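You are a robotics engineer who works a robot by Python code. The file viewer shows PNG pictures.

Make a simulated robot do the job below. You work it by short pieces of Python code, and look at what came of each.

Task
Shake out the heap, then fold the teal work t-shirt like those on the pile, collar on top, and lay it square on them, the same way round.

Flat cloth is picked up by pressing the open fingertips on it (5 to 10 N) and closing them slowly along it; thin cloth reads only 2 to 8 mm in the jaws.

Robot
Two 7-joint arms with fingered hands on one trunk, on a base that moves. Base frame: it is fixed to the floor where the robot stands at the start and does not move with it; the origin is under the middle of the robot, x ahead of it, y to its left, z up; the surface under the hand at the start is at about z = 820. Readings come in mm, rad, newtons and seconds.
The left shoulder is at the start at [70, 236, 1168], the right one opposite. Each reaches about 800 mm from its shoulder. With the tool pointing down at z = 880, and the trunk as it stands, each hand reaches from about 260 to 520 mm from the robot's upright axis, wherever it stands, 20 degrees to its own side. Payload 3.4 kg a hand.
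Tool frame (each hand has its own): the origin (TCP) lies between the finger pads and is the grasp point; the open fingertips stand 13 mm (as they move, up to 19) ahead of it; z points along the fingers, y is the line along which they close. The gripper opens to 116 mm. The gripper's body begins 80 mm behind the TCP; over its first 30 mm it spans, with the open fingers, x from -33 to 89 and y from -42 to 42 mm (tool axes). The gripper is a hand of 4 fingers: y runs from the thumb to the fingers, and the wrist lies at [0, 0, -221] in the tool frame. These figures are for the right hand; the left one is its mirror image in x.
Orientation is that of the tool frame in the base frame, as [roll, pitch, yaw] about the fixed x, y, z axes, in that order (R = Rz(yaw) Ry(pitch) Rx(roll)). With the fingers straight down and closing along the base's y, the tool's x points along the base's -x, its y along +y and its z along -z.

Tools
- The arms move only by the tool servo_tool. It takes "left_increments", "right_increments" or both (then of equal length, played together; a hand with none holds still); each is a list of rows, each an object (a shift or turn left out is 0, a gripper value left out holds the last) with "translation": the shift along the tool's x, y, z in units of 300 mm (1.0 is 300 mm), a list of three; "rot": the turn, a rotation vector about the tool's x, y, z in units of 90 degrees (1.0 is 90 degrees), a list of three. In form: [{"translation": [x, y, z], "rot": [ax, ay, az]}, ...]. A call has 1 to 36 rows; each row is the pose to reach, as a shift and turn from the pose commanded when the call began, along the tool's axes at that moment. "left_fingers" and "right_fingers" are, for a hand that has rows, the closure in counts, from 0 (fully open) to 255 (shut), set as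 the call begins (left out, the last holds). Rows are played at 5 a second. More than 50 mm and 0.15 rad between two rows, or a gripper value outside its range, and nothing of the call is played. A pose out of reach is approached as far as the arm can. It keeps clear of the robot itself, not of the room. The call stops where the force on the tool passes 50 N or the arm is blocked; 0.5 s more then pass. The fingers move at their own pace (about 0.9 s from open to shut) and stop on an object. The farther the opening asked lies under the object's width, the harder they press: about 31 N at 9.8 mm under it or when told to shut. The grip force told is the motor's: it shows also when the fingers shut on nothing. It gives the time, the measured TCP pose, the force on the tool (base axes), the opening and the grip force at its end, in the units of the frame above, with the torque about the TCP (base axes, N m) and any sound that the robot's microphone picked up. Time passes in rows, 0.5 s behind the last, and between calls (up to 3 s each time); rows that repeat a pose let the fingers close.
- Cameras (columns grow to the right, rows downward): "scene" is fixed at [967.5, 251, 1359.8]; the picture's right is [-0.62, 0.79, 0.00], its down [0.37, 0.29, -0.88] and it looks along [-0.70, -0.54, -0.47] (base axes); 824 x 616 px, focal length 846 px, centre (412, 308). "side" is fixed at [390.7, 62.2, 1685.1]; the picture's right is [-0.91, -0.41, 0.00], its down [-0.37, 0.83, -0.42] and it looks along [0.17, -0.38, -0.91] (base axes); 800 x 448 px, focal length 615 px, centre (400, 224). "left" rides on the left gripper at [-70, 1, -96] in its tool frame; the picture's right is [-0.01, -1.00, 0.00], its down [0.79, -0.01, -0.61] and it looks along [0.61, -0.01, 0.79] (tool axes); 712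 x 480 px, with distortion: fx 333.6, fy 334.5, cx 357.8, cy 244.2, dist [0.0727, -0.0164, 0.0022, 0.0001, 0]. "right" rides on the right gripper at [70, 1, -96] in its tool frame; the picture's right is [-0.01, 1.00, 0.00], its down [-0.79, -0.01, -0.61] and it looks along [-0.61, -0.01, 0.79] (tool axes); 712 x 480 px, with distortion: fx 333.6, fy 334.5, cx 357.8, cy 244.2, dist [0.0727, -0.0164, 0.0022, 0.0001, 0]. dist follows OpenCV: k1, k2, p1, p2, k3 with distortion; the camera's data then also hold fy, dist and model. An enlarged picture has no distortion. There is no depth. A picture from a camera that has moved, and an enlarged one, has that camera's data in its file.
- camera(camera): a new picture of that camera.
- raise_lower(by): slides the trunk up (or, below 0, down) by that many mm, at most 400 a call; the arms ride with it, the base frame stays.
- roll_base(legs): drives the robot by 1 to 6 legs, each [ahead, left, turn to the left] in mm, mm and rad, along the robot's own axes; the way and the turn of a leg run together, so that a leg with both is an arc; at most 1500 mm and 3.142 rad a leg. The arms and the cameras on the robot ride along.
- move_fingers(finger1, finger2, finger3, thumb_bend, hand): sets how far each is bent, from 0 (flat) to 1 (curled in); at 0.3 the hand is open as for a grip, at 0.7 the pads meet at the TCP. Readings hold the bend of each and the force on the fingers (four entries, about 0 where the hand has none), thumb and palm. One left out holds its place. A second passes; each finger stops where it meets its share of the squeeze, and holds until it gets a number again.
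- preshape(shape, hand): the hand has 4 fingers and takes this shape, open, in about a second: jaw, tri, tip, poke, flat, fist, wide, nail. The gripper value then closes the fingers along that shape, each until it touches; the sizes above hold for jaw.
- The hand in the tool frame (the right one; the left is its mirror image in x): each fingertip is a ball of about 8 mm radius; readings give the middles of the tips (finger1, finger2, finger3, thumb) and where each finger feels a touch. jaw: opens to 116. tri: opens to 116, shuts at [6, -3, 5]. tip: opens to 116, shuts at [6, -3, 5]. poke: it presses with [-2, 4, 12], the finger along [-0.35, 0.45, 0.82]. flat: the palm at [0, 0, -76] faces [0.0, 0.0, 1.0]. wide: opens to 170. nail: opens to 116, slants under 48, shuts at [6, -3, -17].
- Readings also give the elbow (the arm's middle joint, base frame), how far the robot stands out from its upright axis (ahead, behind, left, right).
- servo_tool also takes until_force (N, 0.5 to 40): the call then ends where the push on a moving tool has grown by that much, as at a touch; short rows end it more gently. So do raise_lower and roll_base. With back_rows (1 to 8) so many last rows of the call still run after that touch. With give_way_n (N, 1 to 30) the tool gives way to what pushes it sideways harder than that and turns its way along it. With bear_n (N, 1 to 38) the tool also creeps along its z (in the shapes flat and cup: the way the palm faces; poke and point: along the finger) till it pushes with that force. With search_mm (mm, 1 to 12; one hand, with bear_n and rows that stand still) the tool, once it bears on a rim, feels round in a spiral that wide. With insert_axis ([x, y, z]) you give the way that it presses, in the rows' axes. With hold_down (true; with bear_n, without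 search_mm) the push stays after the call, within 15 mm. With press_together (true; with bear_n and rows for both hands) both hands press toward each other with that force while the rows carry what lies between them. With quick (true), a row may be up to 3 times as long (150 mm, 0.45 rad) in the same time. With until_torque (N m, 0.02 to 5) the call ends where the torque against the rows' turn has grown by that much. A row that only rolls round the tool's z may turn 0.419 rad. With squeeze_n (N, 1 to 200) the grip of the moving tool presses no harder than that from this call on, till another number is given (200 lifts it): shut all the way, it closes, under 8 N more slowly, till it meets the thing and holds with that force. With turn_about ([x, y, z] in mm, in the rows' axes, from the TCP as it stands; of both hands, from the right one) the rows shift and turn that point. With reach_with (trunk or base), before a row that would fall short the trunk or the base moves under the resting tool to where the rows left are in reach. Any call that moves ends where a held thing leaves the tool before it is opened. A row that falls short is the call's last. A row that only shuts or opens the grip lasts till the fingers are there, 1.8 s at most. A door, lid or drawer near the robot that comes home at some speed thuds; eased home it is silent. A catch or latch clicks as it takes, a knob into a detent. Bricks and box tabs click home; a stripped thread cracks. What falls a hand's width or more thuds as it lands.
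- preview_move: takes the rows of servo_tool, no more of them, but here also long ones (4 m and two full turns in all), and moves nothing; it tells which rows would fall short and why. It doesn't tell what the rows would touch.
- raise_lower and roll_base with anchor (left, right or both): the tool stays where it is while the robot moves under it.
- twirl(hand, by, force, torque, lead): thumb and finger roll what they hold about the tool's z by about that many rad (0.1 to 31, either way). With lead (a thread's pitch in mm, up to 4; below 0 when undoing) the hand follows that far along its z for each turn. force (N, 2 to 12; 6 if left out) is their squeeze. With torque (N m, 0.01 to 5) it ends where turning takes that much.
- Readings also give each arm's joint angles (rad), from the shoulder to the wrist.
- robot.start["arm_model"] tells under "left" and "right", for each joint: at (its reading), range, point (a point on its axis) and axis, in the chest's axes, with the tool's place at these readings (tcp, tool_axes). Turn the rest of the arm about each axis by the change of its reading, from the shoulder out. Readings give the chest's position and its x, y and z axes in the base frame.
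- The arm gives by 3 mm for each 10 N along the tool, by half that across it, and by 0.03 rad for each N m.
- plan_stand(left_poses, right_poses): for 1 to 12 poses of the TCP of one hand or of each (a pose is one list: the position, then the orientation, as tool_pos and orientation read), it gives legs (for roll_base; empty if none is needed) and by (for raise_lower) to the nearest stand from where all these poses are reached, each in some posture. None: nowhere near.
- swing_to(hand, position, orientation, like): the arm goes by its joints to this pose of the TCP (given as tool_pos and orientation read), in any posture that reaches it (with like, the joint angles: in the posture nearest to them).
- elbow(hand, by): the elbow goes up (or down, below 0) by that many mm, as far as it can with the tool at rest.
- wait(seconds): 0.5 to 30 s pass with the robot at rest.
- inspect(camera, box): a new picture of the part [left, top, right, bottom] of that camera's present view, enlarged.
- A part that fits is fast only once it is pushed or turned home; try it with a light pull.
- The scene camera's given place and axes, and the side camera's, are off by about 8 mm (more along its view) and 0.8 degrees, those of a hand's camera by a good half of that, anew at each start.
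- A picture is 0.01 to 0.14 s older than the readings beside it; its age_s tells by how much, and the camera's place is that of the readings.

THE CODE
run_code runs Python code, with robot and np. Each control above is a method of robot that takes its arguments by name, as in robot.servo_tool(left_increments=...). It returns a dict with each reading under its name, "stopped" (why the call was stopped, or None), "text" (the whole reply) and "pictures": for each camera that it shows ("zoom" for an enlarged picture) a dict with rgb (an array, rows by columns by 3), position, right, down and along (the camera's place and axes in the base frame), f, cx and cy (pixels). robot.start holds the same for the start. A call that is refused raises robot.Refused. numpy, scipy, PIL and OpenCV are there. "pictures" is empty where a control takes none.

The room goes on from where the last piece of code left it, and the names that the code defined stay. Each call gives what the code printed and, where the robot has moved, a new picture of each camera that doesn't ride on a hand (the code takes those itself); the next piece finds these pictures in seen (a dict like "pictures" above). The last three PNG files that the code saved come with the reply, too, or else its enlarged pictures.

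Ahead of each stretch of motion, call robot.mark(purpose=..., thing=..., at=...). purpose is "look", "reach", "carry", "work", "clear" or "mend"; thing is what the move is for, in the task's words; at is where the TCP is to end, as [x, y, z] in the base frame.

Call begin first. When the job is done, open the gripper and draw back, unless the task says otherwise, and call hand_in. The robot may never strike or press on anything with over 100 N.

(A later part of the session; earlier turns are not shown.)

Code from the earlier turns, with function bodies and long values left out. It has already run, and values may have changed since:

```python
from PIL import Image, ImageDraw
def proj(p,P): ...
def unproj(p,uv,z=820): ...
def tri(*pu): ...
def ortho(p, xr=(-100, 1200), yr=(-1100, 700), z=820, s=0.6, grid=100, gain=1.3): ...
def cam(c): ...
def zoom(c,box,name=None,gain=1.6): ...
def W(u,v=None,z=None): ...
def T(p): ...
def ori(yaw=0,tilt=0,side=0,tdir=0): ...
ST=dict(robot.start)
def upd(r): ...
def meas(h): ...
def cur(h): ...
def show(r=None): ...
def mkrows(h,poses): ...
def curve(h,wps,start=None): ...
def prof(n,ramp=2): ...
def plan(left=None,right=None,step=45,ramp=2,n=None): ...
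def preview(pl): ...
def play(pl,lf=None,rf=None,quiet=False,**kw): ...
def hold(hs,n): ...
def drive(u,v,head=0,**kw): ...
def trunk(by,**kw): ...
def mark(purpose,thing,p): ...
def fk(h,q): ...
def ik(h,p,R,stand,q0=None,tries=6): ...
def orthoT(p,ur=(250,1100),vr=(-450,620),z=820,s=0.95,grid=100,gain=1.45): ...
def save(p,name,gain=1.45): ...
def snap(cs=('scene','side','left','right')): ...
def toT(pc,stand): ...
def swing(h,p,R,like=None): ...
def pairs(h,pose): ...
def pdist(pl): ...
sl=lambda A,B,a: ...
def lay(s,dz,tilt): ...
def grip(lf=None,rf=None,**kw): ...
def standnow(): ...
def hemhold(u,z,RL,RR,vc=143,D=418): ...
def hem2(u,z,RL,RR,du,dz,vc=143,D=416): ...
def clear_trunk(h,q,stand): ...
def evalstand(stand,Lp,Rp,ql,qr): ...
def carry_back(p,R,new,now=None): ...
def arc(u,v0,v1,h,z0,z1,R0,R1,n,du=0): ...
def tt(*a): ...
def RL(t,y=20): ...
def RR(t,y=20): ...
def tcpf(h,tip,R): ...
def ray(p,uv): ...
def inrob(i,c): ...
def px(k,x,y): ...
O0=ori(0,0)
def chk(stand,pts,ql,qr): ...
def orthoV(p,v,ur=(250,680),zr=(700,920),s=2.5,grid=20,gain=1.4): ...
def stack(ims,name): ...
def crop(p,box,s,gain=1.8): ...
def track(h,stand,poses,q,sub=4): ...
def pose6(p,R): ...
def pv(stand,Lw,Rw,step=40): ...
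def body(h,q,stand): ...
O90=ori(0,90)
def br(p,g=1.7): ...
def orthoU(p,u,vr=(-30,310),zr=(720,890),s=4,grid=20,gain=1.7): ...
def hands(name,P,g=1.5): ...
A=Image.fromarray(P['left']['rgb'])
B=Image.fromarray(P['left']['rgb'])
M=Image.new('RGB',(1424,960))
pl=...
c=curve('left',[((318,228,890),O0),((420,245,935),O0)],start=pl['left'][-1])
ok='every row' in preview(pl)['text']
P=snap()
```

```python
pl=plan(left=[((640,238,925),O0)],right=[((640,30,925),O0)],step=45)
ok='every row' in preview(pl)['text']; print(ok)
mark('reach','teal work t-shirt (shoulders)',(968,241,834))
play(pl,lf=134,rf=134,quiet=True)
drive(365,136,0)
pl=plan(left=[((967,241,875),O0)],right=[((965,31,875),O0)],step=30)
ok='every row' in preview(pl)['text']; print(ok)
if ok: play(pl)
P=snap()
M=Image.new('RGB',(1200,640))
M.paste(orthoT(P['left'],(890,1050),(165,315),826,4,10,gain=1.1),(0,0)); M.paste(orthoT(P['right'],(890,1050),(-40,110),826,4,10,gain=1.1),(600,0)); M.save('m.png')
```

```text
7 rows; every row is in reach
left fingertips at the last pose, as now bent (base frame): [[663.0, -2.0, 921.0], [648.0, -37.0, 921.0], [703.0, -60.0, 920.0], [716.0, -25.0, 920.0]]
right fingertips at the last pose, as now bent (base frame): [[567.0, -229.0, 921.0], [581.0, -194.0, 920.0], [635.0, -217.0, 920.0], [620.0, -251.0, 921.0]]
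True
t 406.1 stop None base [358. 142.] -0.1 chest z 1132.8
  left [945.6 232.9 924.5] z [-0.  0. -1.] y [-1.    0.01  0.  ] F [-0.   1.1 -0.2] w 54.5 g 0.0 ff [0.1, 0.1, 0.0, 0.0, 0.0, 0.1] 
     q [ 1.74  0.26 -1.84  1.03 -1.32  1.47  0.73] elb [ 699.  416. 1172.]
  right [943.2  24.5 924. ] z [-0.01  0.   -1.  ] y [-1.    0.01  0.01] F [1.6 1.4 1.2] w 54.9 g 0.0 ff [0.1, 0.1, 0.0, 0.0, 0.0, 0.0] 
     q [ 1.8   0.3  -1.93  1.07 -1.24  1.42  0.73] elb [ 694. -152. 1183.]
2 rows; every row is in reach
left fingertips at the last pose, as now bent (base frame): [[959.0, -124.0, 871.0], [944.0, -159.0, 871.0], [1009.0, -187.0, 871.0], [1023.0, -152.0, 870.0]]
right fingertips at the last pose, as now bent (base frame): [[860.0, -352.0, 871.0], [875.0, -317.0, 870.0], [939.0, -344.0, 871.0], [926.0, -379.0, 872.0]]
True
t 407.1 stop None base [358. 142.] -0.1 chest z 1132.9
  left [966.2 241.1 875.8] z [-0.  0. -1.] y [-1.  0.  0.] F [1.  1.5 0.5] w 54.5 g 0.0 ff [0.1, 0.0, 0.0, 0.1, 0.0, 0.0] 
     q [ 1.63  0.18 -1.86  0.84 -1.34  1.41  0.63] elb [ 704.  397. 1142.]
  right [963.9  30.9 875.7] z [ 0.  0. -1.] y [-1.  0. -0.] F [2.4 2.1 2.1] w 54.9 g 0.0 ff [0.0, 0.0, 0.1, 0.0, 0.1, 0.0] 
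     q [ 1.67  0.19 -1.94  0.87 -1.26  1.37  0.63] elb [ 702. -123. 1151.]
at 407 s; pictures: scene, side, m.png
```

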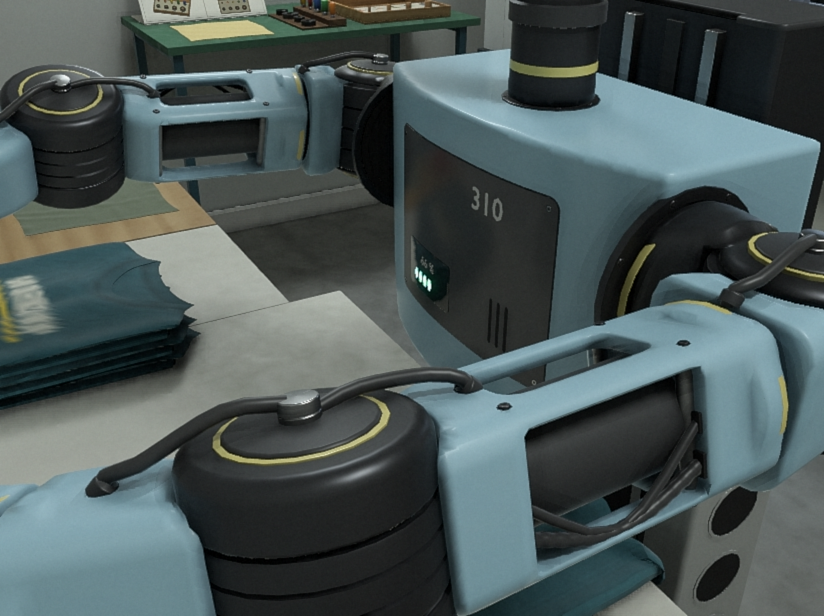

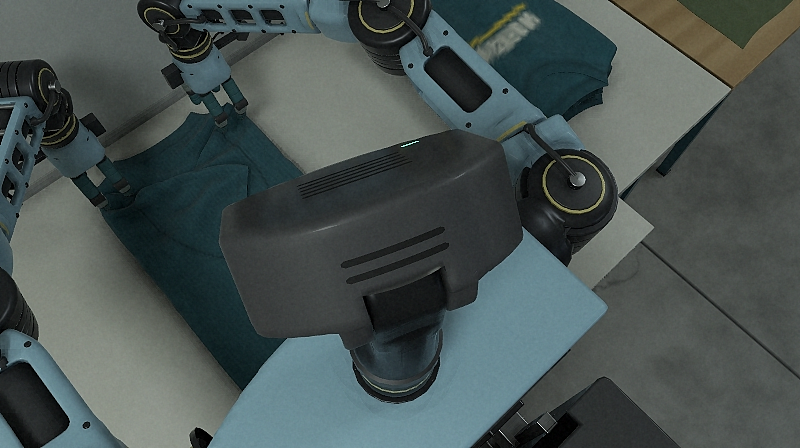

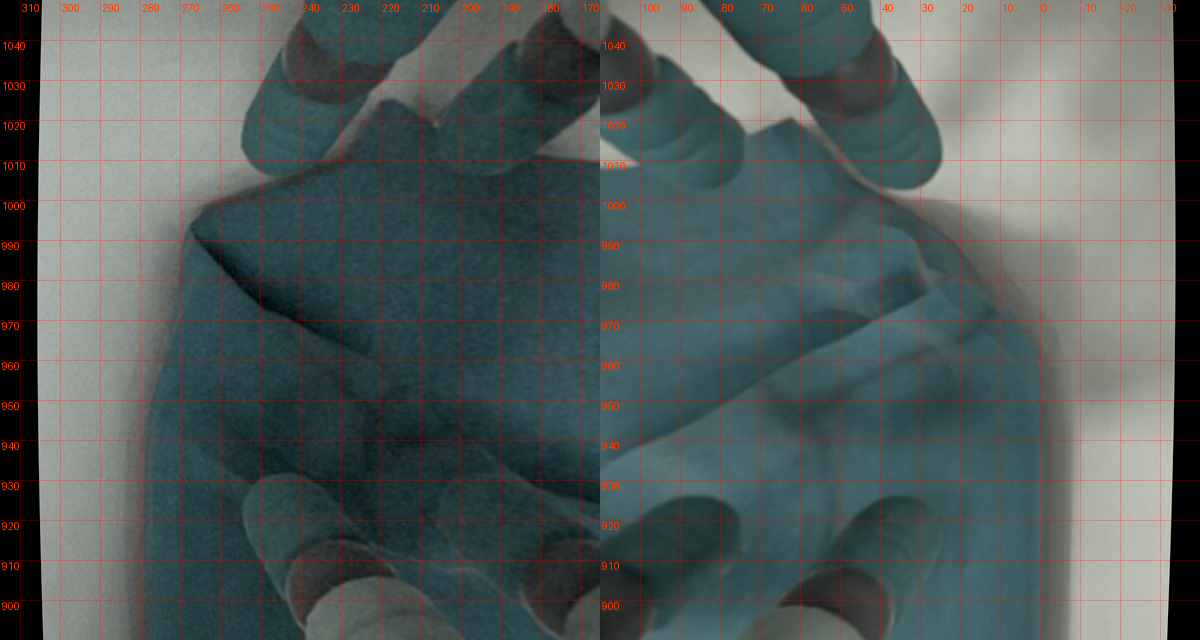

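```python
pl=plan(left=[((968,245,850),O0),((968,245,835),O0)],right=[((966,31,850),O0),((966,31,835),O0)],n=4)
ok='every row' in preview(pl)['text']; print(ok)
if ok:
    play(pl)
    P=snap(); M=Image.new('RGB',(1424,960)); M.paste(Image.fromarray(P['left']['rgb']),(0,0)); M.paste(Image.fromarray(P['right']['rgb']),(712,0))
    pl=plan(left=[((941,245,835),O0)],right=[((939,31,835),O0)],n=10,ramp=0)
    for h in pl: pl[h]+=[pl[h][-1]]*3
    play(pl,lf=255,rf=255,bear_n=6)
    P=snap(); M.paste(Image.fromarray(P['left']['rgb']),(0,480)); M.paste(Image.fromarray(P['right']['rgb']),(712,480)); M.save('m.png')
    zoom('side',[60,70,340,280],'z1.png',1.8)
```

```text
4 rows; every row is in reach
left fingertips at the last pose, as now bent (base frame): [[961.0, -121.0, 831.0], [946.0, -156.0, 831.0], [1012.0, -184.0, 831.0], [1026.0, -148.0, 830.0]]
right fingertips at the last pose, as now bent (base frame): [[861.0, -352.0, 831.0], [876.0, -317.0, 830.0], [940.0, -345.0, 831.0], [927.0, -379.0, 832.0]]
True
t 408.5 stop None base [358. 142.] -0.1 chest z 1133.0
  left [967.4 245.  836.9] z [-0.  0. -1.] y [-1.  0.  0.] F [1.4 1.9 4.7] w 54.5 g 0.1 ff [0.1, 0.0, 0.1, 0.1, 0.0, 0.0] 
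     q [ 1.56  0.16 -1.87  0.78 -1.36  1.35  0.6 ] elb [ 705.  390. 1121.]
  right [965.9  31.  837.2] z [-0.  0. -1.] y [-1.  0.  0.] F [3.  2.1 6.1] w 54.9 g 0.1 ff [0.0, 0.1, 0.0, 0.1, 0.1, 0.0] 
     q [ 1.59  0.16 -1.96  0.8  -1.28  1.31  0.6 ] elb [ 703. -115. 1129.]
t 411.8 stop None base [358. 142.] -0.1 chest z 1132.8
  left [940.1 245.  836.3] z [-0.  0. -1.] y [-1.  0.  0.] F [1.4 0.9 3.8] w 1.3 g 30.2 ff [0.0, 0.1, 0.0, 0.0, 0.1, 0.0] 
     q [ 1.6   0.28 -1.89  1.04 -1.39  1.32  0.74] elb [ 701.  422. 1131.]
  right [938.3  31.3 838.9] z [ 0.  0. -1.] y [-1.  0. -0.] F [3.  1.2 7.7] w 0.0 g 30.8 ff [0.0, 0.0, 0.1, 0.0, 0.1, 0.1] 
     q [ 1.65  0.27 -1.97  1.06 -1.31  1.27  0.74] elb [ 699. -145. 1142.]
at 412 s; pictures: scene, side, m.png, z1.png
```

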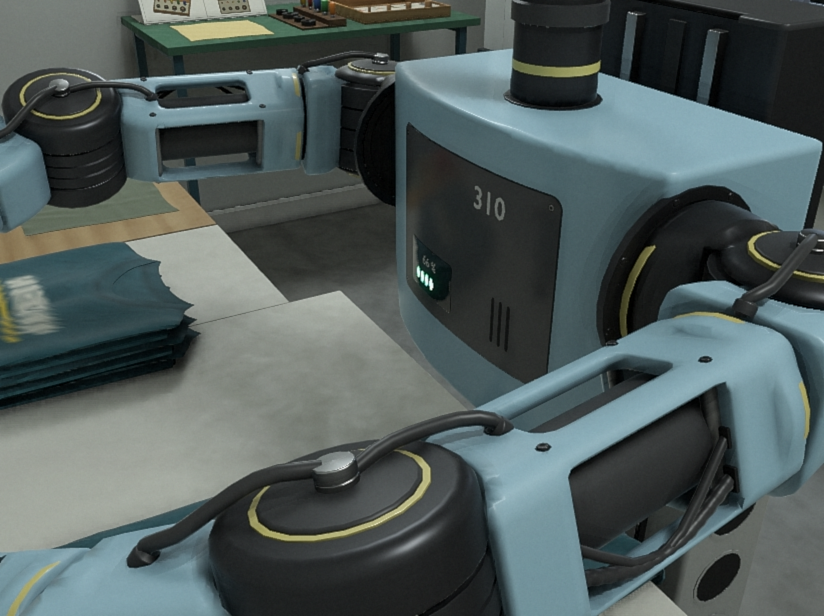

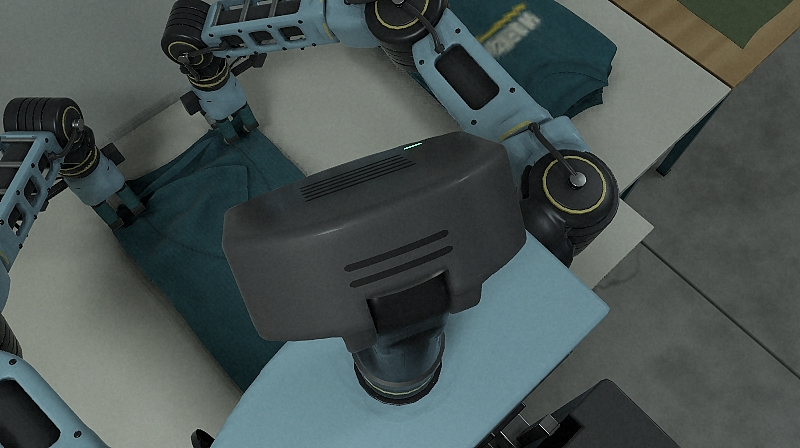

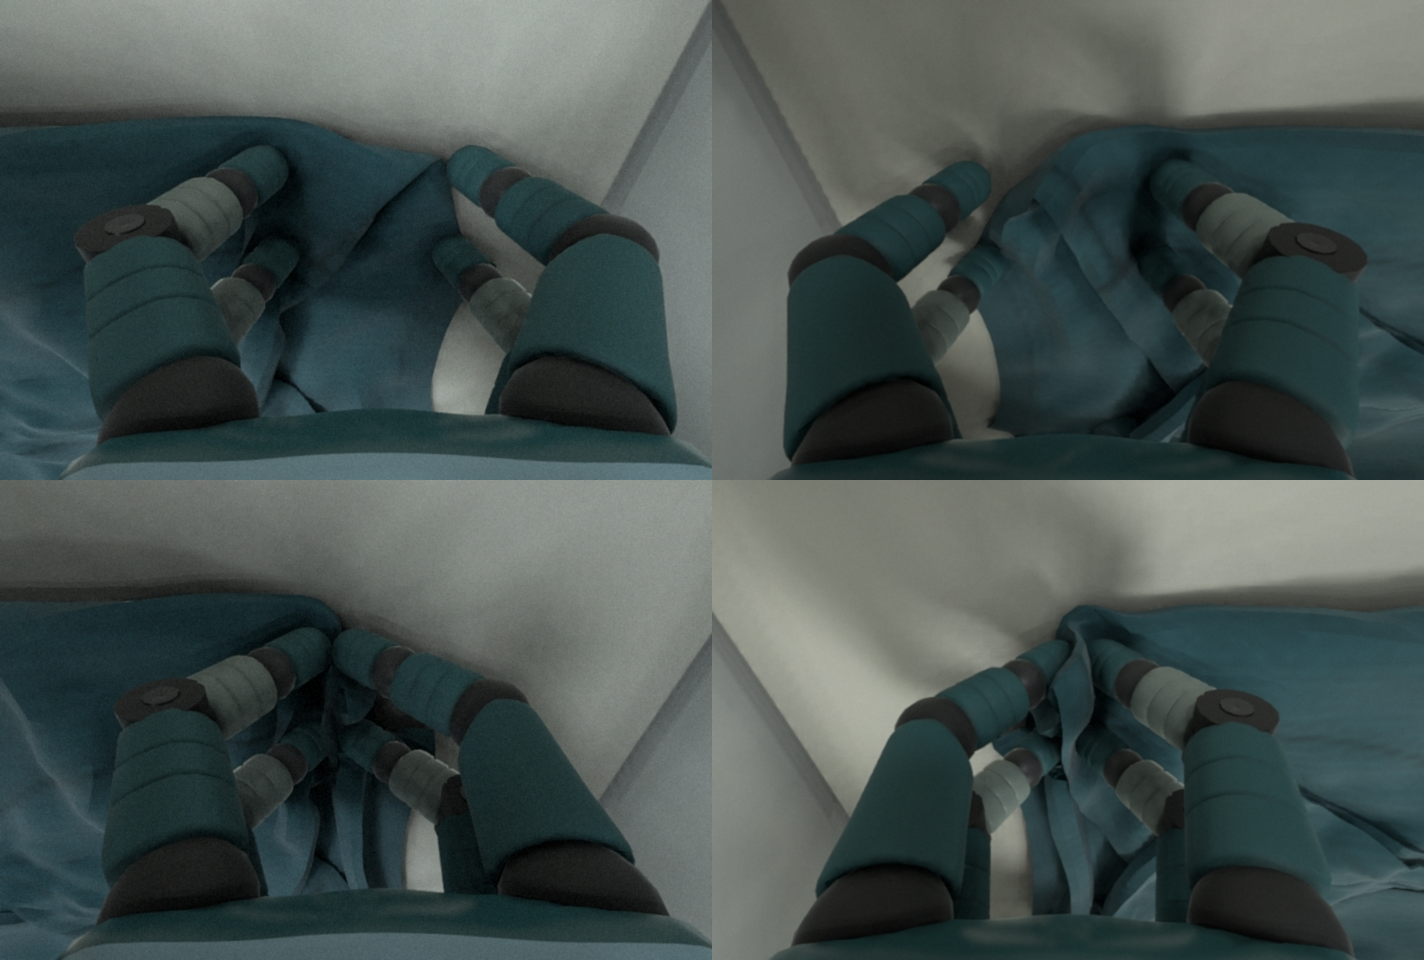

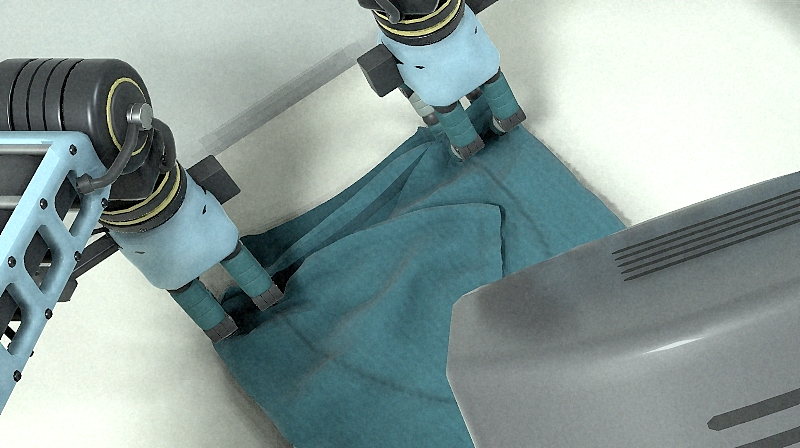

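```python
Lw=[((931,245,860),ori(0,4)),((893,245,926),ori(0,16)),((836,245,1004),ori(0,32)),((783,245,1074),ori(0,44))]
Rw=[((929,31,861),ori(0,4)),((891,31,926),ori(0,16)),((834,31,1003),ori(0,32)),((782,31,1072),ori(0,44))]
pl=plan(left=Lw,right=Rw,step=32)
ok='every row' in preview(pl)['text']; print(ok)
if ok:
    mark('work','teal work t-shirt (half fold)',(322,245,854))
    play(pl)
    P=snap(); M=Image.new('RGB',(1424,480)); M.paste(Image.fromarray(P['left']['rgb']),(0,0)); M.paste(Image.fromarray(P['right']['rgb']),(712,0)); M.save('m.png')
    if min(ST['left_grip_force'],ST['right_grip_force'])>20:
        drive(58,138,0,anchor='both')
        P=snap(); zoom('side',[100,80,500,448],'z1.png',1.8)
        orthoT(P['side'],(280,800),(-100,380),826,1.8,50).save('o1.png')
```

```text
11 rows; every row is in reach
left fingertips at the last pose, as now bent (base frame): [[812.0, -58.0, 1056.0], [798.0, -93.0, 1057.0], [807.0, -97.0, 1069.0], [822.0, -62.0, 1068.0]]
right fingertips at the last pose, as now bent (base frame): [[721.0, -292.0, 1059.0], [737.0, -258.0, 1061.0], [750.0, -263.0, 1073.0], [733.0, -296.0, 1070.0]]
True
t 414.7 stop None base [358. 142.] -0.1 chest z 1133.2
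  left [ 782.5  245.2 1071.6] z [ 0.7  -0.   -0.72] y [-0.72 -0.   -0.7 ] F [ 1.5  1.4 -1.2] w 1.1 g 31.1 ff [0.0, 0.1, 0.0, 0.0, 0.1, 0.0] 
     q [ 2.25  0.78 -1.76  2.44 -1.81  1.45  1.68] elb [ 600.  548. 1264.]
  right [ 782.8   31.3 1070.5] z [ 0.69 -0.   -0.72] y [-0.72  0.   -0.69] F [2.9 4.9 3. ] w 0.0 g 30.6 ff [0.1, 0.0, 0.1, 0.0, 0.2, 0.0] 
     q [ 2.38  0.76 -1.88  2.43 -1.77  1.37  1.69] elb [ 585. -266. 1284.]
t 422.4 stop None base [ 63. 132.] 0.1 chest z 1133.2
  left [ 781.4  247.6 1071.3] z [ 0.69  0.   -0.72] y [-0.72 -0.01 -0.69] F [ 0.9  1.4 -1.3] w 1.1 g 30.9 ff [0.0, 0.0, 0.0, 0.1, 0.0, 0.0] 
     q [ 1.92  0.32 -1.83  1.11 -1.79  1.05  0.91] elb [ 381.  432. 1217.]
  right [ 781.8   34.3 1069.9] z [ 0.69  0.   -0.72] y [-0.72 -0.   -0.69] F [2.4 5.3 2.8] w 0.0 g 30.9 ff [0.0, 0.0, 0.1, 0.0, 0.0, 0.0] 
     q [ 1.96  0.28 -1.93  1.09 -1.71  1.01  0.92] elb [ 382. -152. 1228.]
at 423 s; pictures: scene, side, m.png, z1.png, o1.png
```

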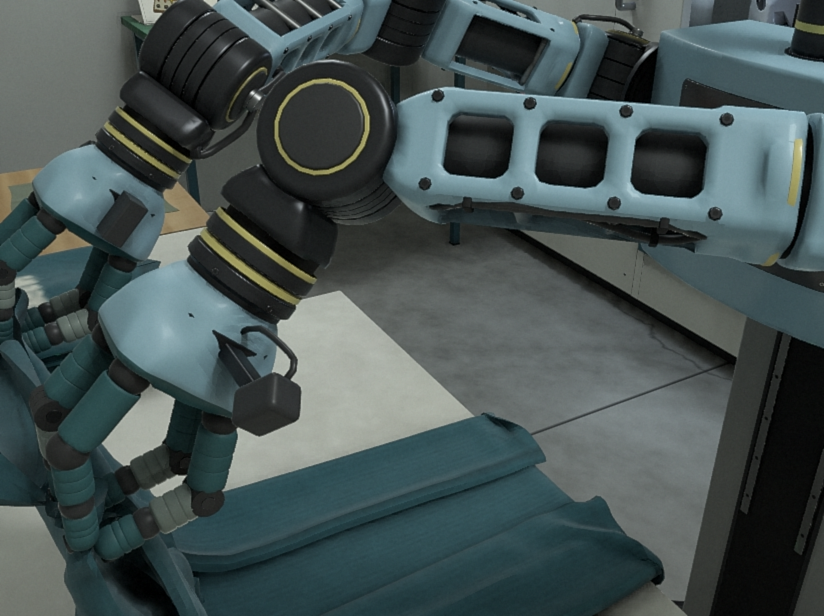

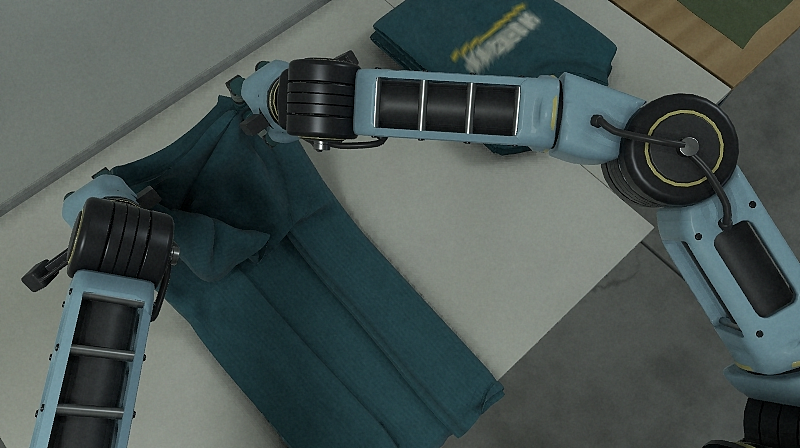

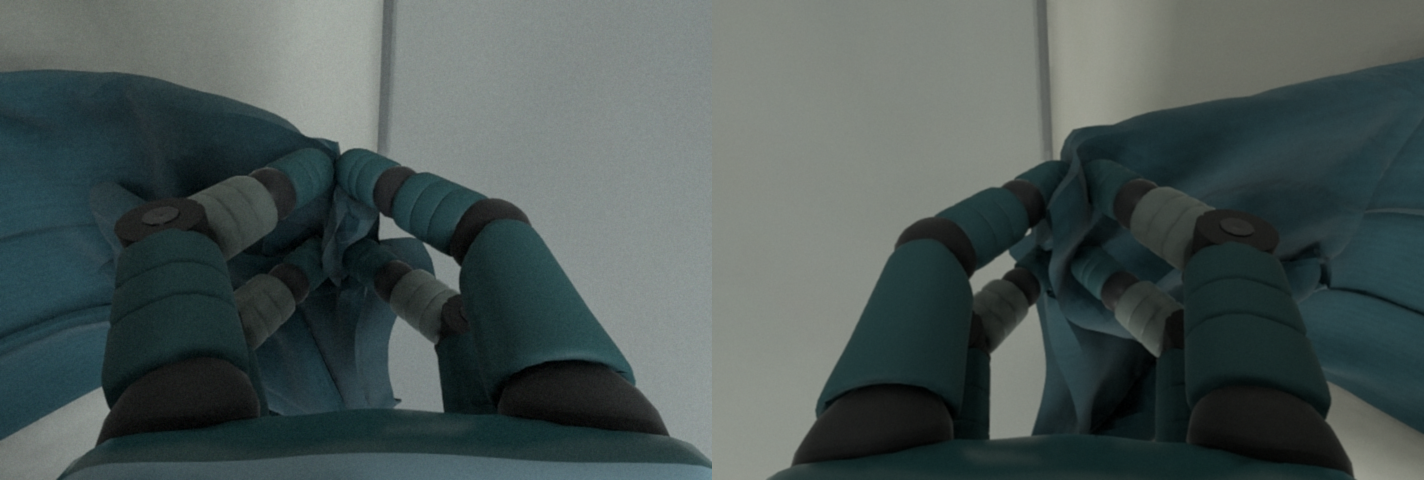

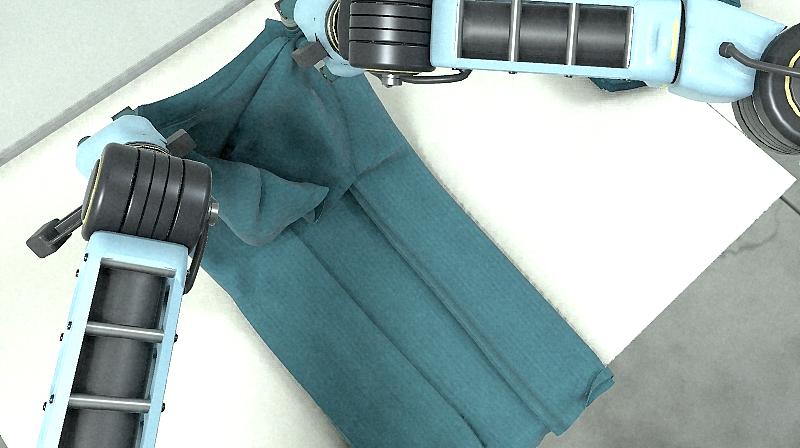

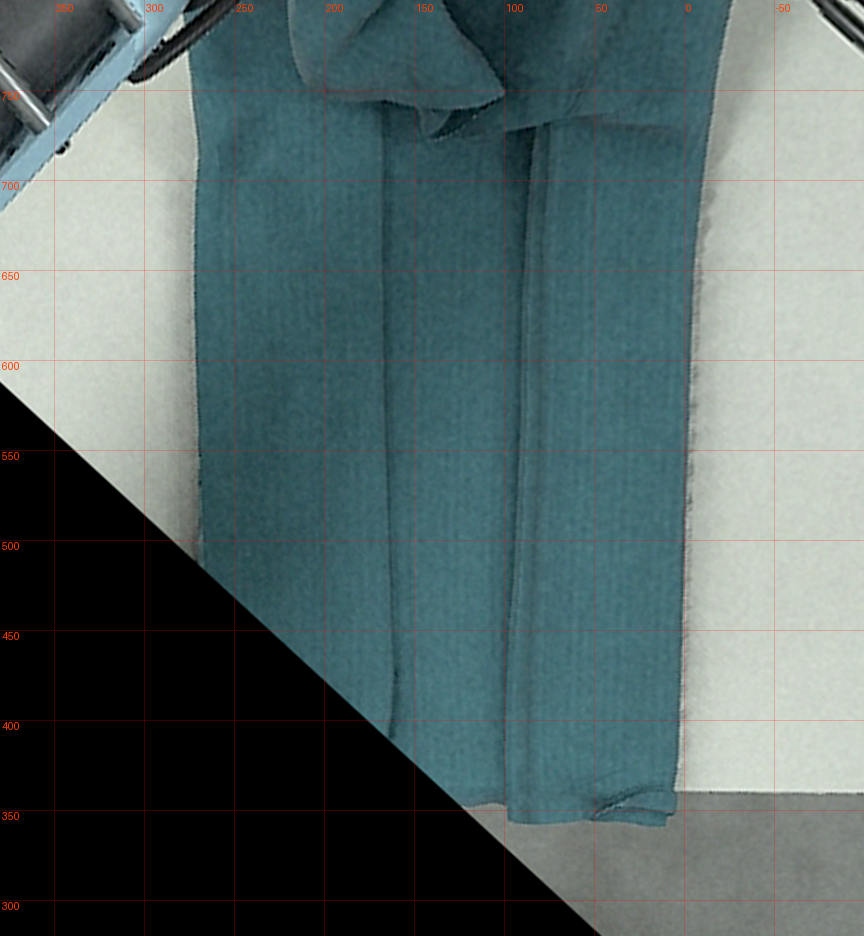

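```python
M=Image.new('RGB',(1400,800))
M.paste(orthoV(P['left'],274,ur=(560,860),zr=(800,1120),s=2.3,grid=20),(0,0)); M.paste(orthoV(P['right'],0,ur=(560,860),zr=(800,1120),s=2.3,grid=20),(700,0)); M.save('m.png')
zl=zoom('left',[220,90,480,420],'z1.png',1.6)
zs=zoom('scene',[0,330,260,616],'z2.png',1.8)
```

```text
at 423 s; pictures: m.png, z1.png, z2.png
```

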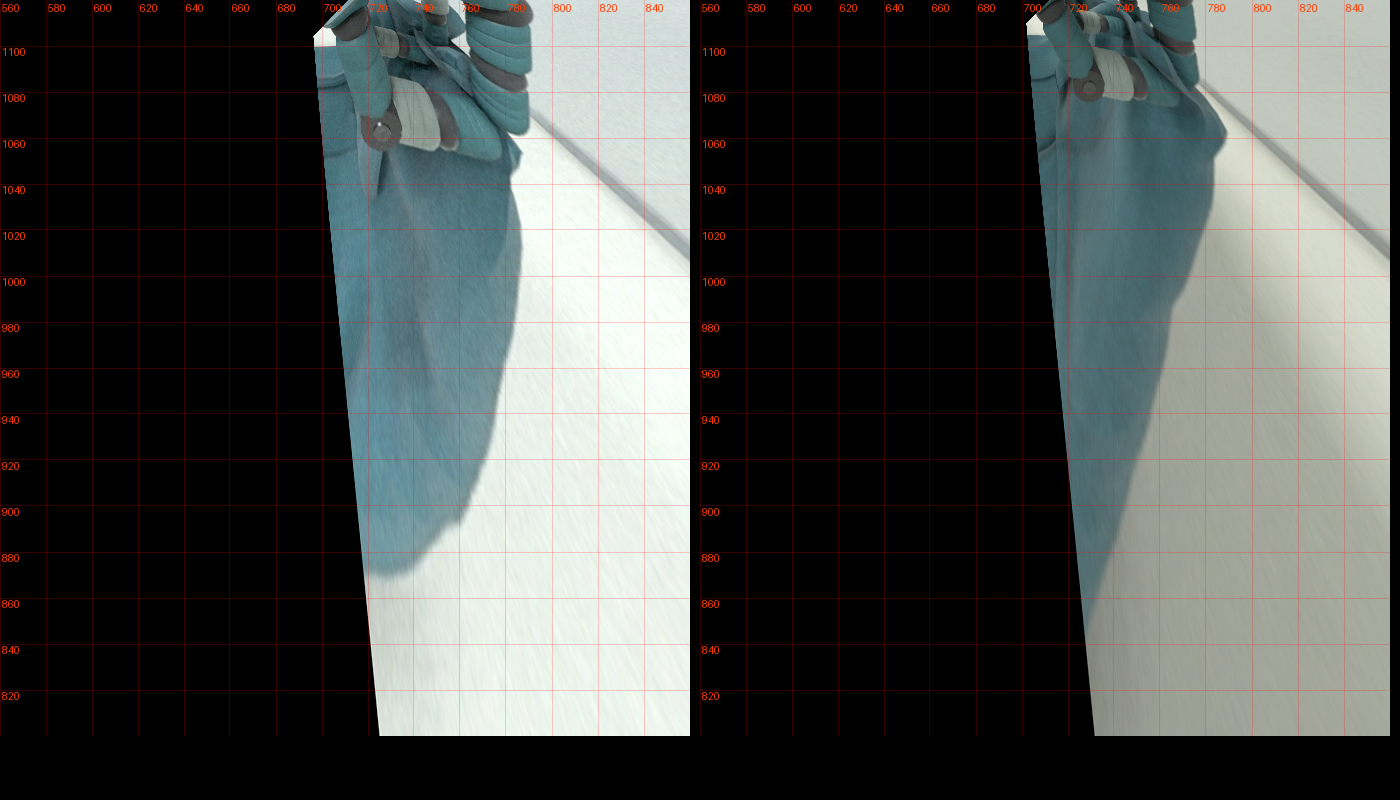

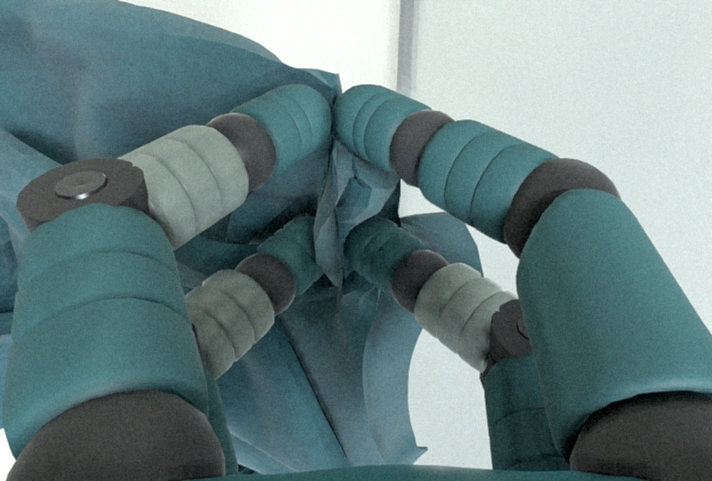

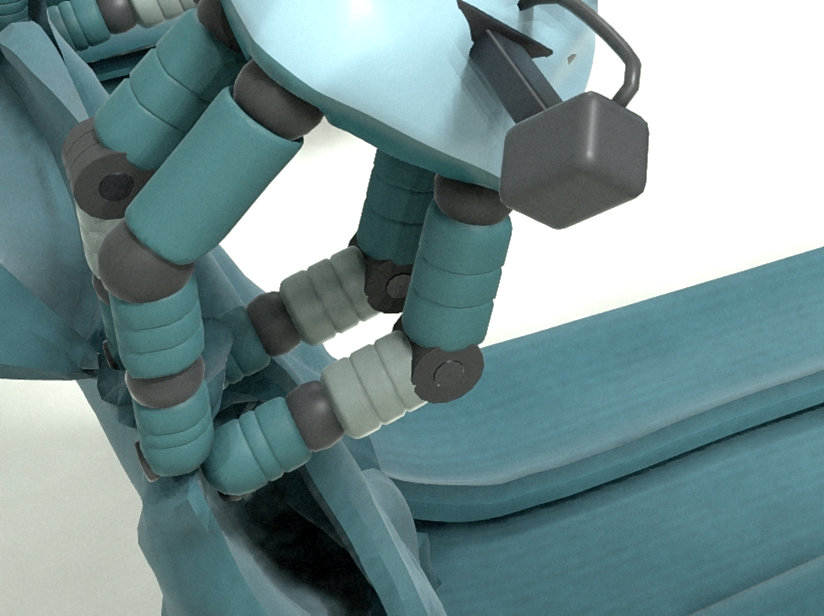

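```python
O45=ori(0,44)
Lw=[((597,245,1129),O45),((550,245,1086),O45),((470,245,1000),O45),((392,245,912),O45),((352,245,866),O45),((319,245,854),O45)]
Rw=[((597,31,1123),O45),((553,31,1082),O45),((474,31,997),O45),((397,31,910),O45),((358,31,866),O45),((325,31,854),O45)]
new=(-120,138,0,1133)
r=pv(new,Lw,Rw); print(r)
if r[1].startswith('every'):
    drive(-120,138,0)
    pl=plan(left=Lw,right=Rw,step=40); ok='every row' in preview(pl)['text']
    if ok: play(pl)
P=snap(); M=Image.new('RGB',(1424,480)); M.paste(Image.fromarray(P['left']['rgb']),(0,0)); M.paste(Image.fromarray(P['right']['rgb']),(712,0)); M.save('m.png')
orthoT(P['side'],(260,700),(-80,360),835,2,50).save('o1.png')
zoom('scene',[240,370,760,616],'z1.png',1.6)
```

```text
(14, 'every row is in reach\n')
t 425.2 stop None base [-126.  142.] -0.0 chest z 1133.2
  left [ 598.6  252.1 1071.9] z [ 0.69  0.   -0.72] y [-0.72 -0.01 -0.69] F [ 1.   1.4 -1. ] w 1.1 g 31.2 ff [0.0, 0.0, 0.1, 0.0, 0.0, 0.0] 
     q [ 1.92  0.32 -1.83  1.12 -1.8   1.05  0.91] elb [ 199.  439. 1217.]
  right [ 599.    39.  1070.5] z [ 0.69 -0.   -0.72] y [-0.72 -0.   -0.69] F [2.5 5.3 2.9] w 0.0 g 31.6 ff [0.0, 0.0, 0.0, 0.1, 0.0, 0.0] 
     q [ 1.97  0.29 -1.93  1.1  -1.71  1.01  0.92] elb [ 199. -146. 1228.]
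14 rows; every row is in reach
left fingertips at the last pose, as now bent (base frame): [[386.0, 123.0, 838.0], [372.0, 88.0, 839.0], [382.0, 84.0, 851.0], [397.0, 119.0, 849.0]]
right fingertips at the last pose, as now bent (base frame): [[301.0, -114.0, 843.0], [316.0, -80.0, 845.0], [330.0, -85.0, 856.0], [311.0, -118.0, 853.0]]
t 428.7 stop None base [-126.  142.] -0.0 chest z 1133.0
  left [319.  245.9 853.5] z [ 0.69 -0.   -0.72] y [-0.72  0.   -0.69] F [ 1.2  1.2 -0.9] w 1.1 g 31.0 ff [0.1, 0.0, 0.0, 0.0, 0.1, 0.0] 
     q [ 1.72  0.62 -2.17  2.33 -2.62  1.36  2.  ] elb [ 180.  518. 1153.]
  right [324.6  30.9 853.6] z [ 0.7   0.   -0.72] y [-0.72 -0.   -0.7 ] F [3.1 5.9 4.5] w 0.0 g 30.7 ff [0.1, 0.0, 0.0, 0.1, 0.0, 0.1] 
     q [ 1.81  0.59 -2.25  2.33 -2.61  1.31  2.06] elb [ 183. -229. 1172.]
at 430 s; pictures: scene, side, m.png, o1.png, z1.png
```

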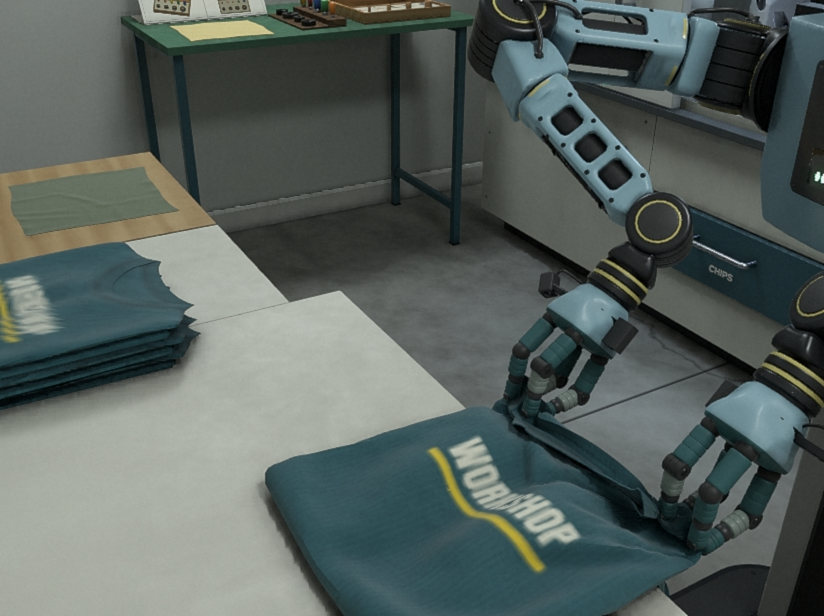

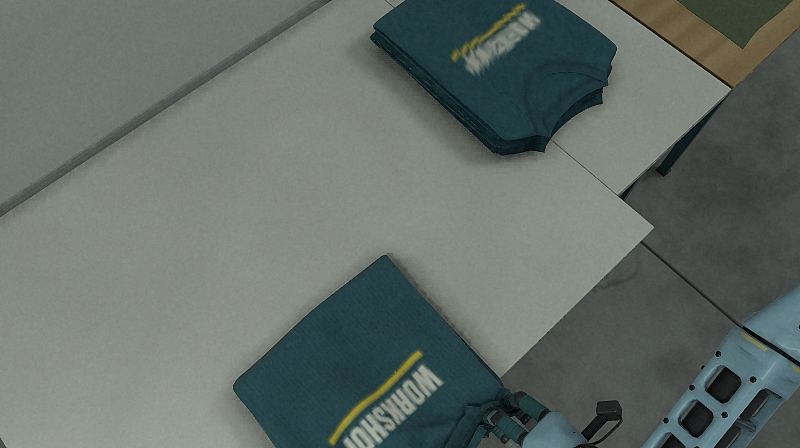

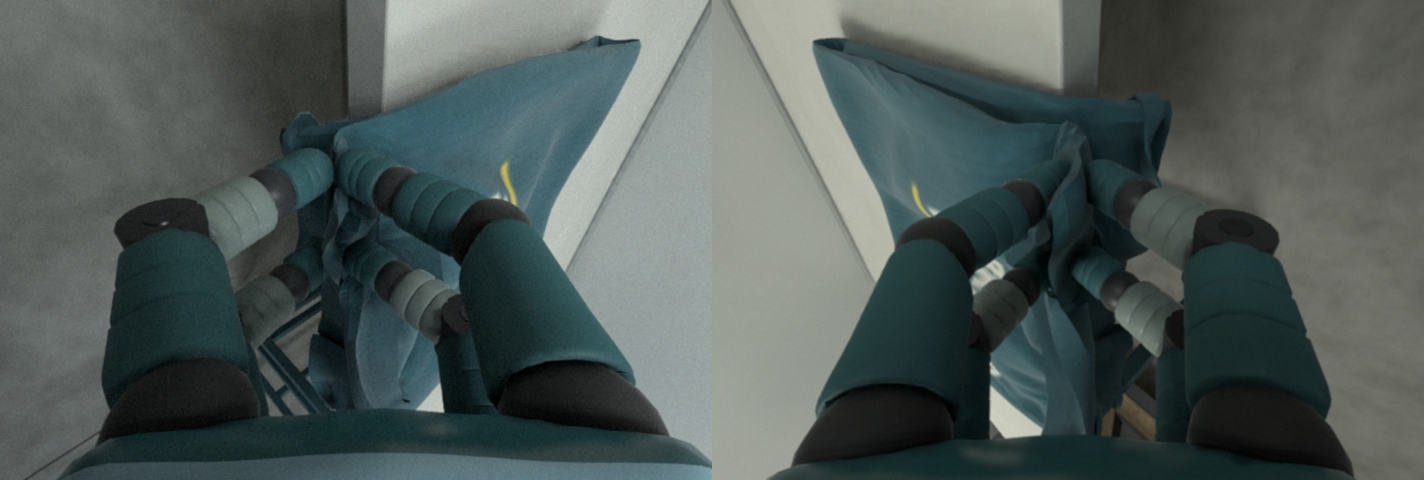

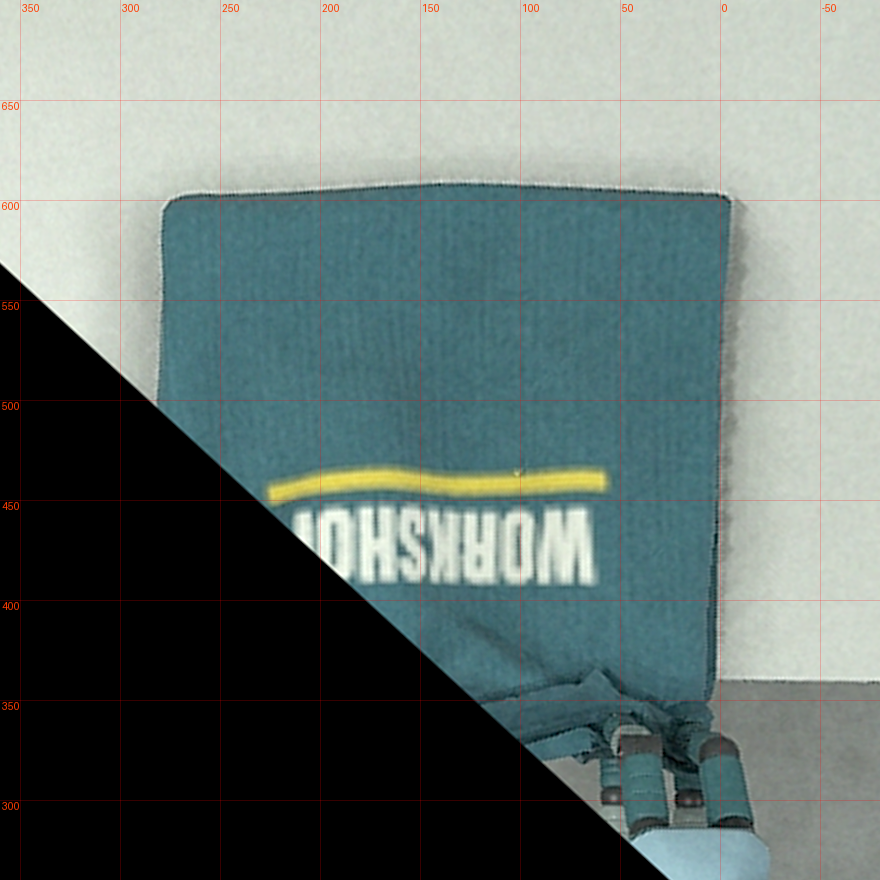

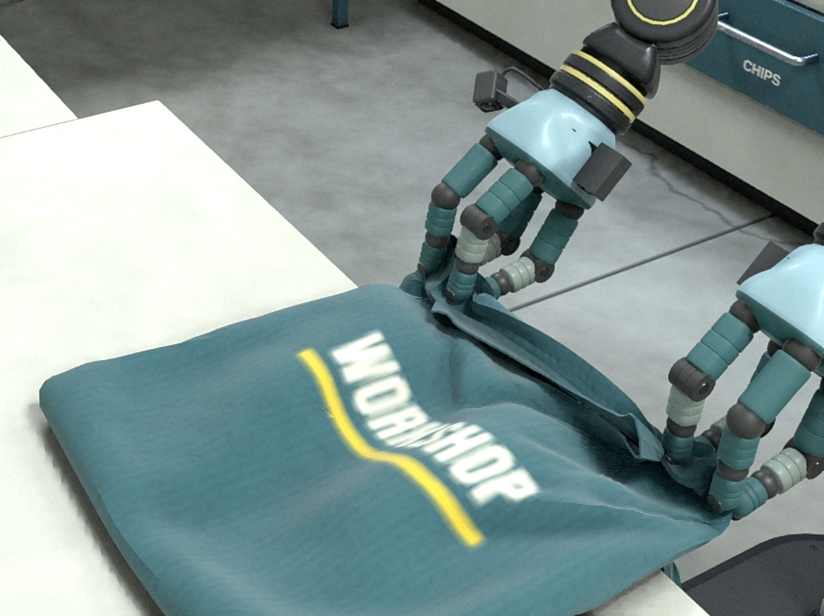

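```python
stack([orthoV(P['left'],270,ur=(260,460),zr=(740,890),s=4,grid=10),orthoV(P['right'],4,ur=(260,460),zr=(740,890),s=4,grid=10)],'m.png')
```

```text
at 430 s; pictures: m.png
```

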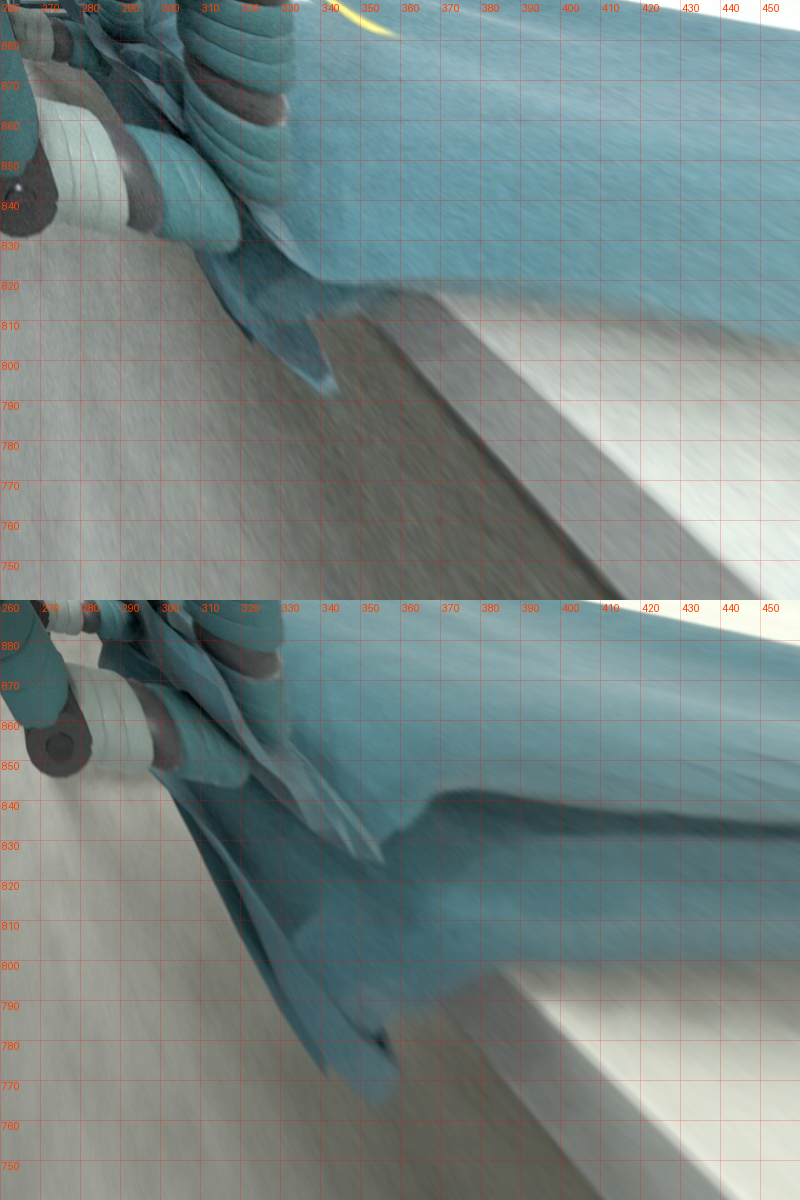

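```python
mark('reach','folded teal work t-shirt',(340,245,836))
drive(-275,140,0,anchor='both')
trunk(-325,anchor='both')
O60=ori(0,62)
pl=plan(left=[((303,245,848),O60)],right=[((309,31,848),O60)],n=4,ramp=1)
ok='every row' in preview(pl)['text']; print(ok)
if ok:
    play(pl,quiet=True)
    pl=plan(left=[((272,245,840),ori(0,72)),((250,245,812),O90)],right=[((275,31,840),ori(0,72)),((250,31,812),O90)],step=32)
    hd=hold(['left','right'],4); pl={h:hd[h]+pl[h] for h in pl}
    ok='every row' in preview(pl)['text']; print(ok)
    if ok: play(pl,lf=15,rf=15)
P=snap(); hands('h1.png',P,1.3)
stack([orthoU(P['left'],335,zr=(730,880)),orthoU(P['right'],335,zr=(730,880))],'m.png')
orthoT(P['side'],(260,700),(-80,360),835,2,50).save('o1.png')
print(T(P['left']['position']),T(P['right']['position']))
```

```text
t 433.5 stop None base [-277.  138.] 0.0 chest z 1135.0
  left [317.  244.9 853.2] z [ 0.69 -0.01 -0.72] y [-0.72 -0.   -0.69] F [ 1.1  1.3 -1.3] w 1.1 g 30.3 ff [0.1, 0.0, 0.1, 0.0, 0.0, 0.0] 
     q [ 1.71  0.52 -2.11  1.79 -2.44  1.    1.7 ] elb [  43.  491. 1154.]
  right [322.6  31.2 853.7] z [ 0.69 -0.   -0.72] y [-0.72 -0.   -0.69] F [2.9 5.6 4. ] w 0.0 g 30.8 ff [0.0, 0.1, 0.0, 0.0, 0.0, 0.0] 
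     q [ 1.78  0.47 -2.21  1.77 -2.41  0.94  1.76] elb [  47. -201. 1173.]
t 439.0 stop None base [-277.  138.] 0.0 chest z 810.0
  left [316.9 245.1 854.1] z [ 0.69 -0.01 -0.72] y [-0.72 -0.   -0.69] F [ 1.2  1.5 -0.9] w 1.1 g 30.8 ff [0.1, 0.0, 0.0, 0.0, 0.0, 0.0] 
     q [ 2.24  0.55 -1.76  1.63 -1.67  1.32  1.1 ] elb [ -8. 494. 959.]
  right [322.5  31.3 854.9] z [ 0.69 -0.   -0.72] y [-0.72 -0.   -0.69] F [3.1 6.1 3.8] w 0.0 g 30.4 ff [0.0, 0.0, 0.0, 0.0, 0.0, 0.1] 
     q [ 2.32  0.53 -1.88  1.61 -1.61  1.25  1.09] elb [ -15. -211.  973.]
4 rows; every row is in reach
left fingertips at the last pose, as now bent (base frame): [[375.0, 128.0, 830.0], [362.0, 92.0, 830.0], [368.0, 89.0, 845.0], [383.0, 124.0, 843.0]]
right fingertips at the last pose, as now bent (base frame): [[289.0, -109.0, 836.0], [304.0, -75.0, 838.0], [314.0, -79.0, 853.0], [297.0, -112.0, 849.0]]
True
12 rows; every row is in reach
left fingertips at the last pose, as now bent (base frame): [[335.0, 145.0, 792.0], [320.0, 110.0, 793.0], [320.0, 110.0, 809.0], [336.0, 144.0, 808.0]]
right fingertips at the last pose, as now bent (base frame): [[240.0, -88.0, 801.0], [254.0, -53.0, 804.0], [256.0, -54.0, 821.0], [241.0, -88.0, 816.0]]
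True
t 444.3 stop None base [-277.  138.] 0.0 chest z 810.0
  left [250.  244.9 811.3] z [ 1. -0.  0.] y [ 0.   -0.01 -1.  ] F [ 1.8  2.3 -1.5] w 109.1 g 0.0 ff [0.0, 0.0, 0.0, 0.0, 0.0, 0.0] 
     q [ 2.3   0.6  -2.21  2.39 -2.86  1.52  2.1 ] elb [-16. 510. 956.]
  right [250.1  30.7 811.1] z [1. 0. 0.] y [ 0.  0. -1.] F [3.5 9.2 6.1] w 109.8 g 0.0 ff [0.0, 0.0, 0.1, 0.1, 0.0, 0.0] 
     q [ 2.31  0.6  -2.22  2.4  -2.86  1.52  2.11] elb [ -16. -233.  957.]
[153.03916701 314.60688702 810.7       ] [154.84674863 -38.99659522 810.9       ]
at 444 s; pictures: scene, side, h1.png, m.png, o1.png
```

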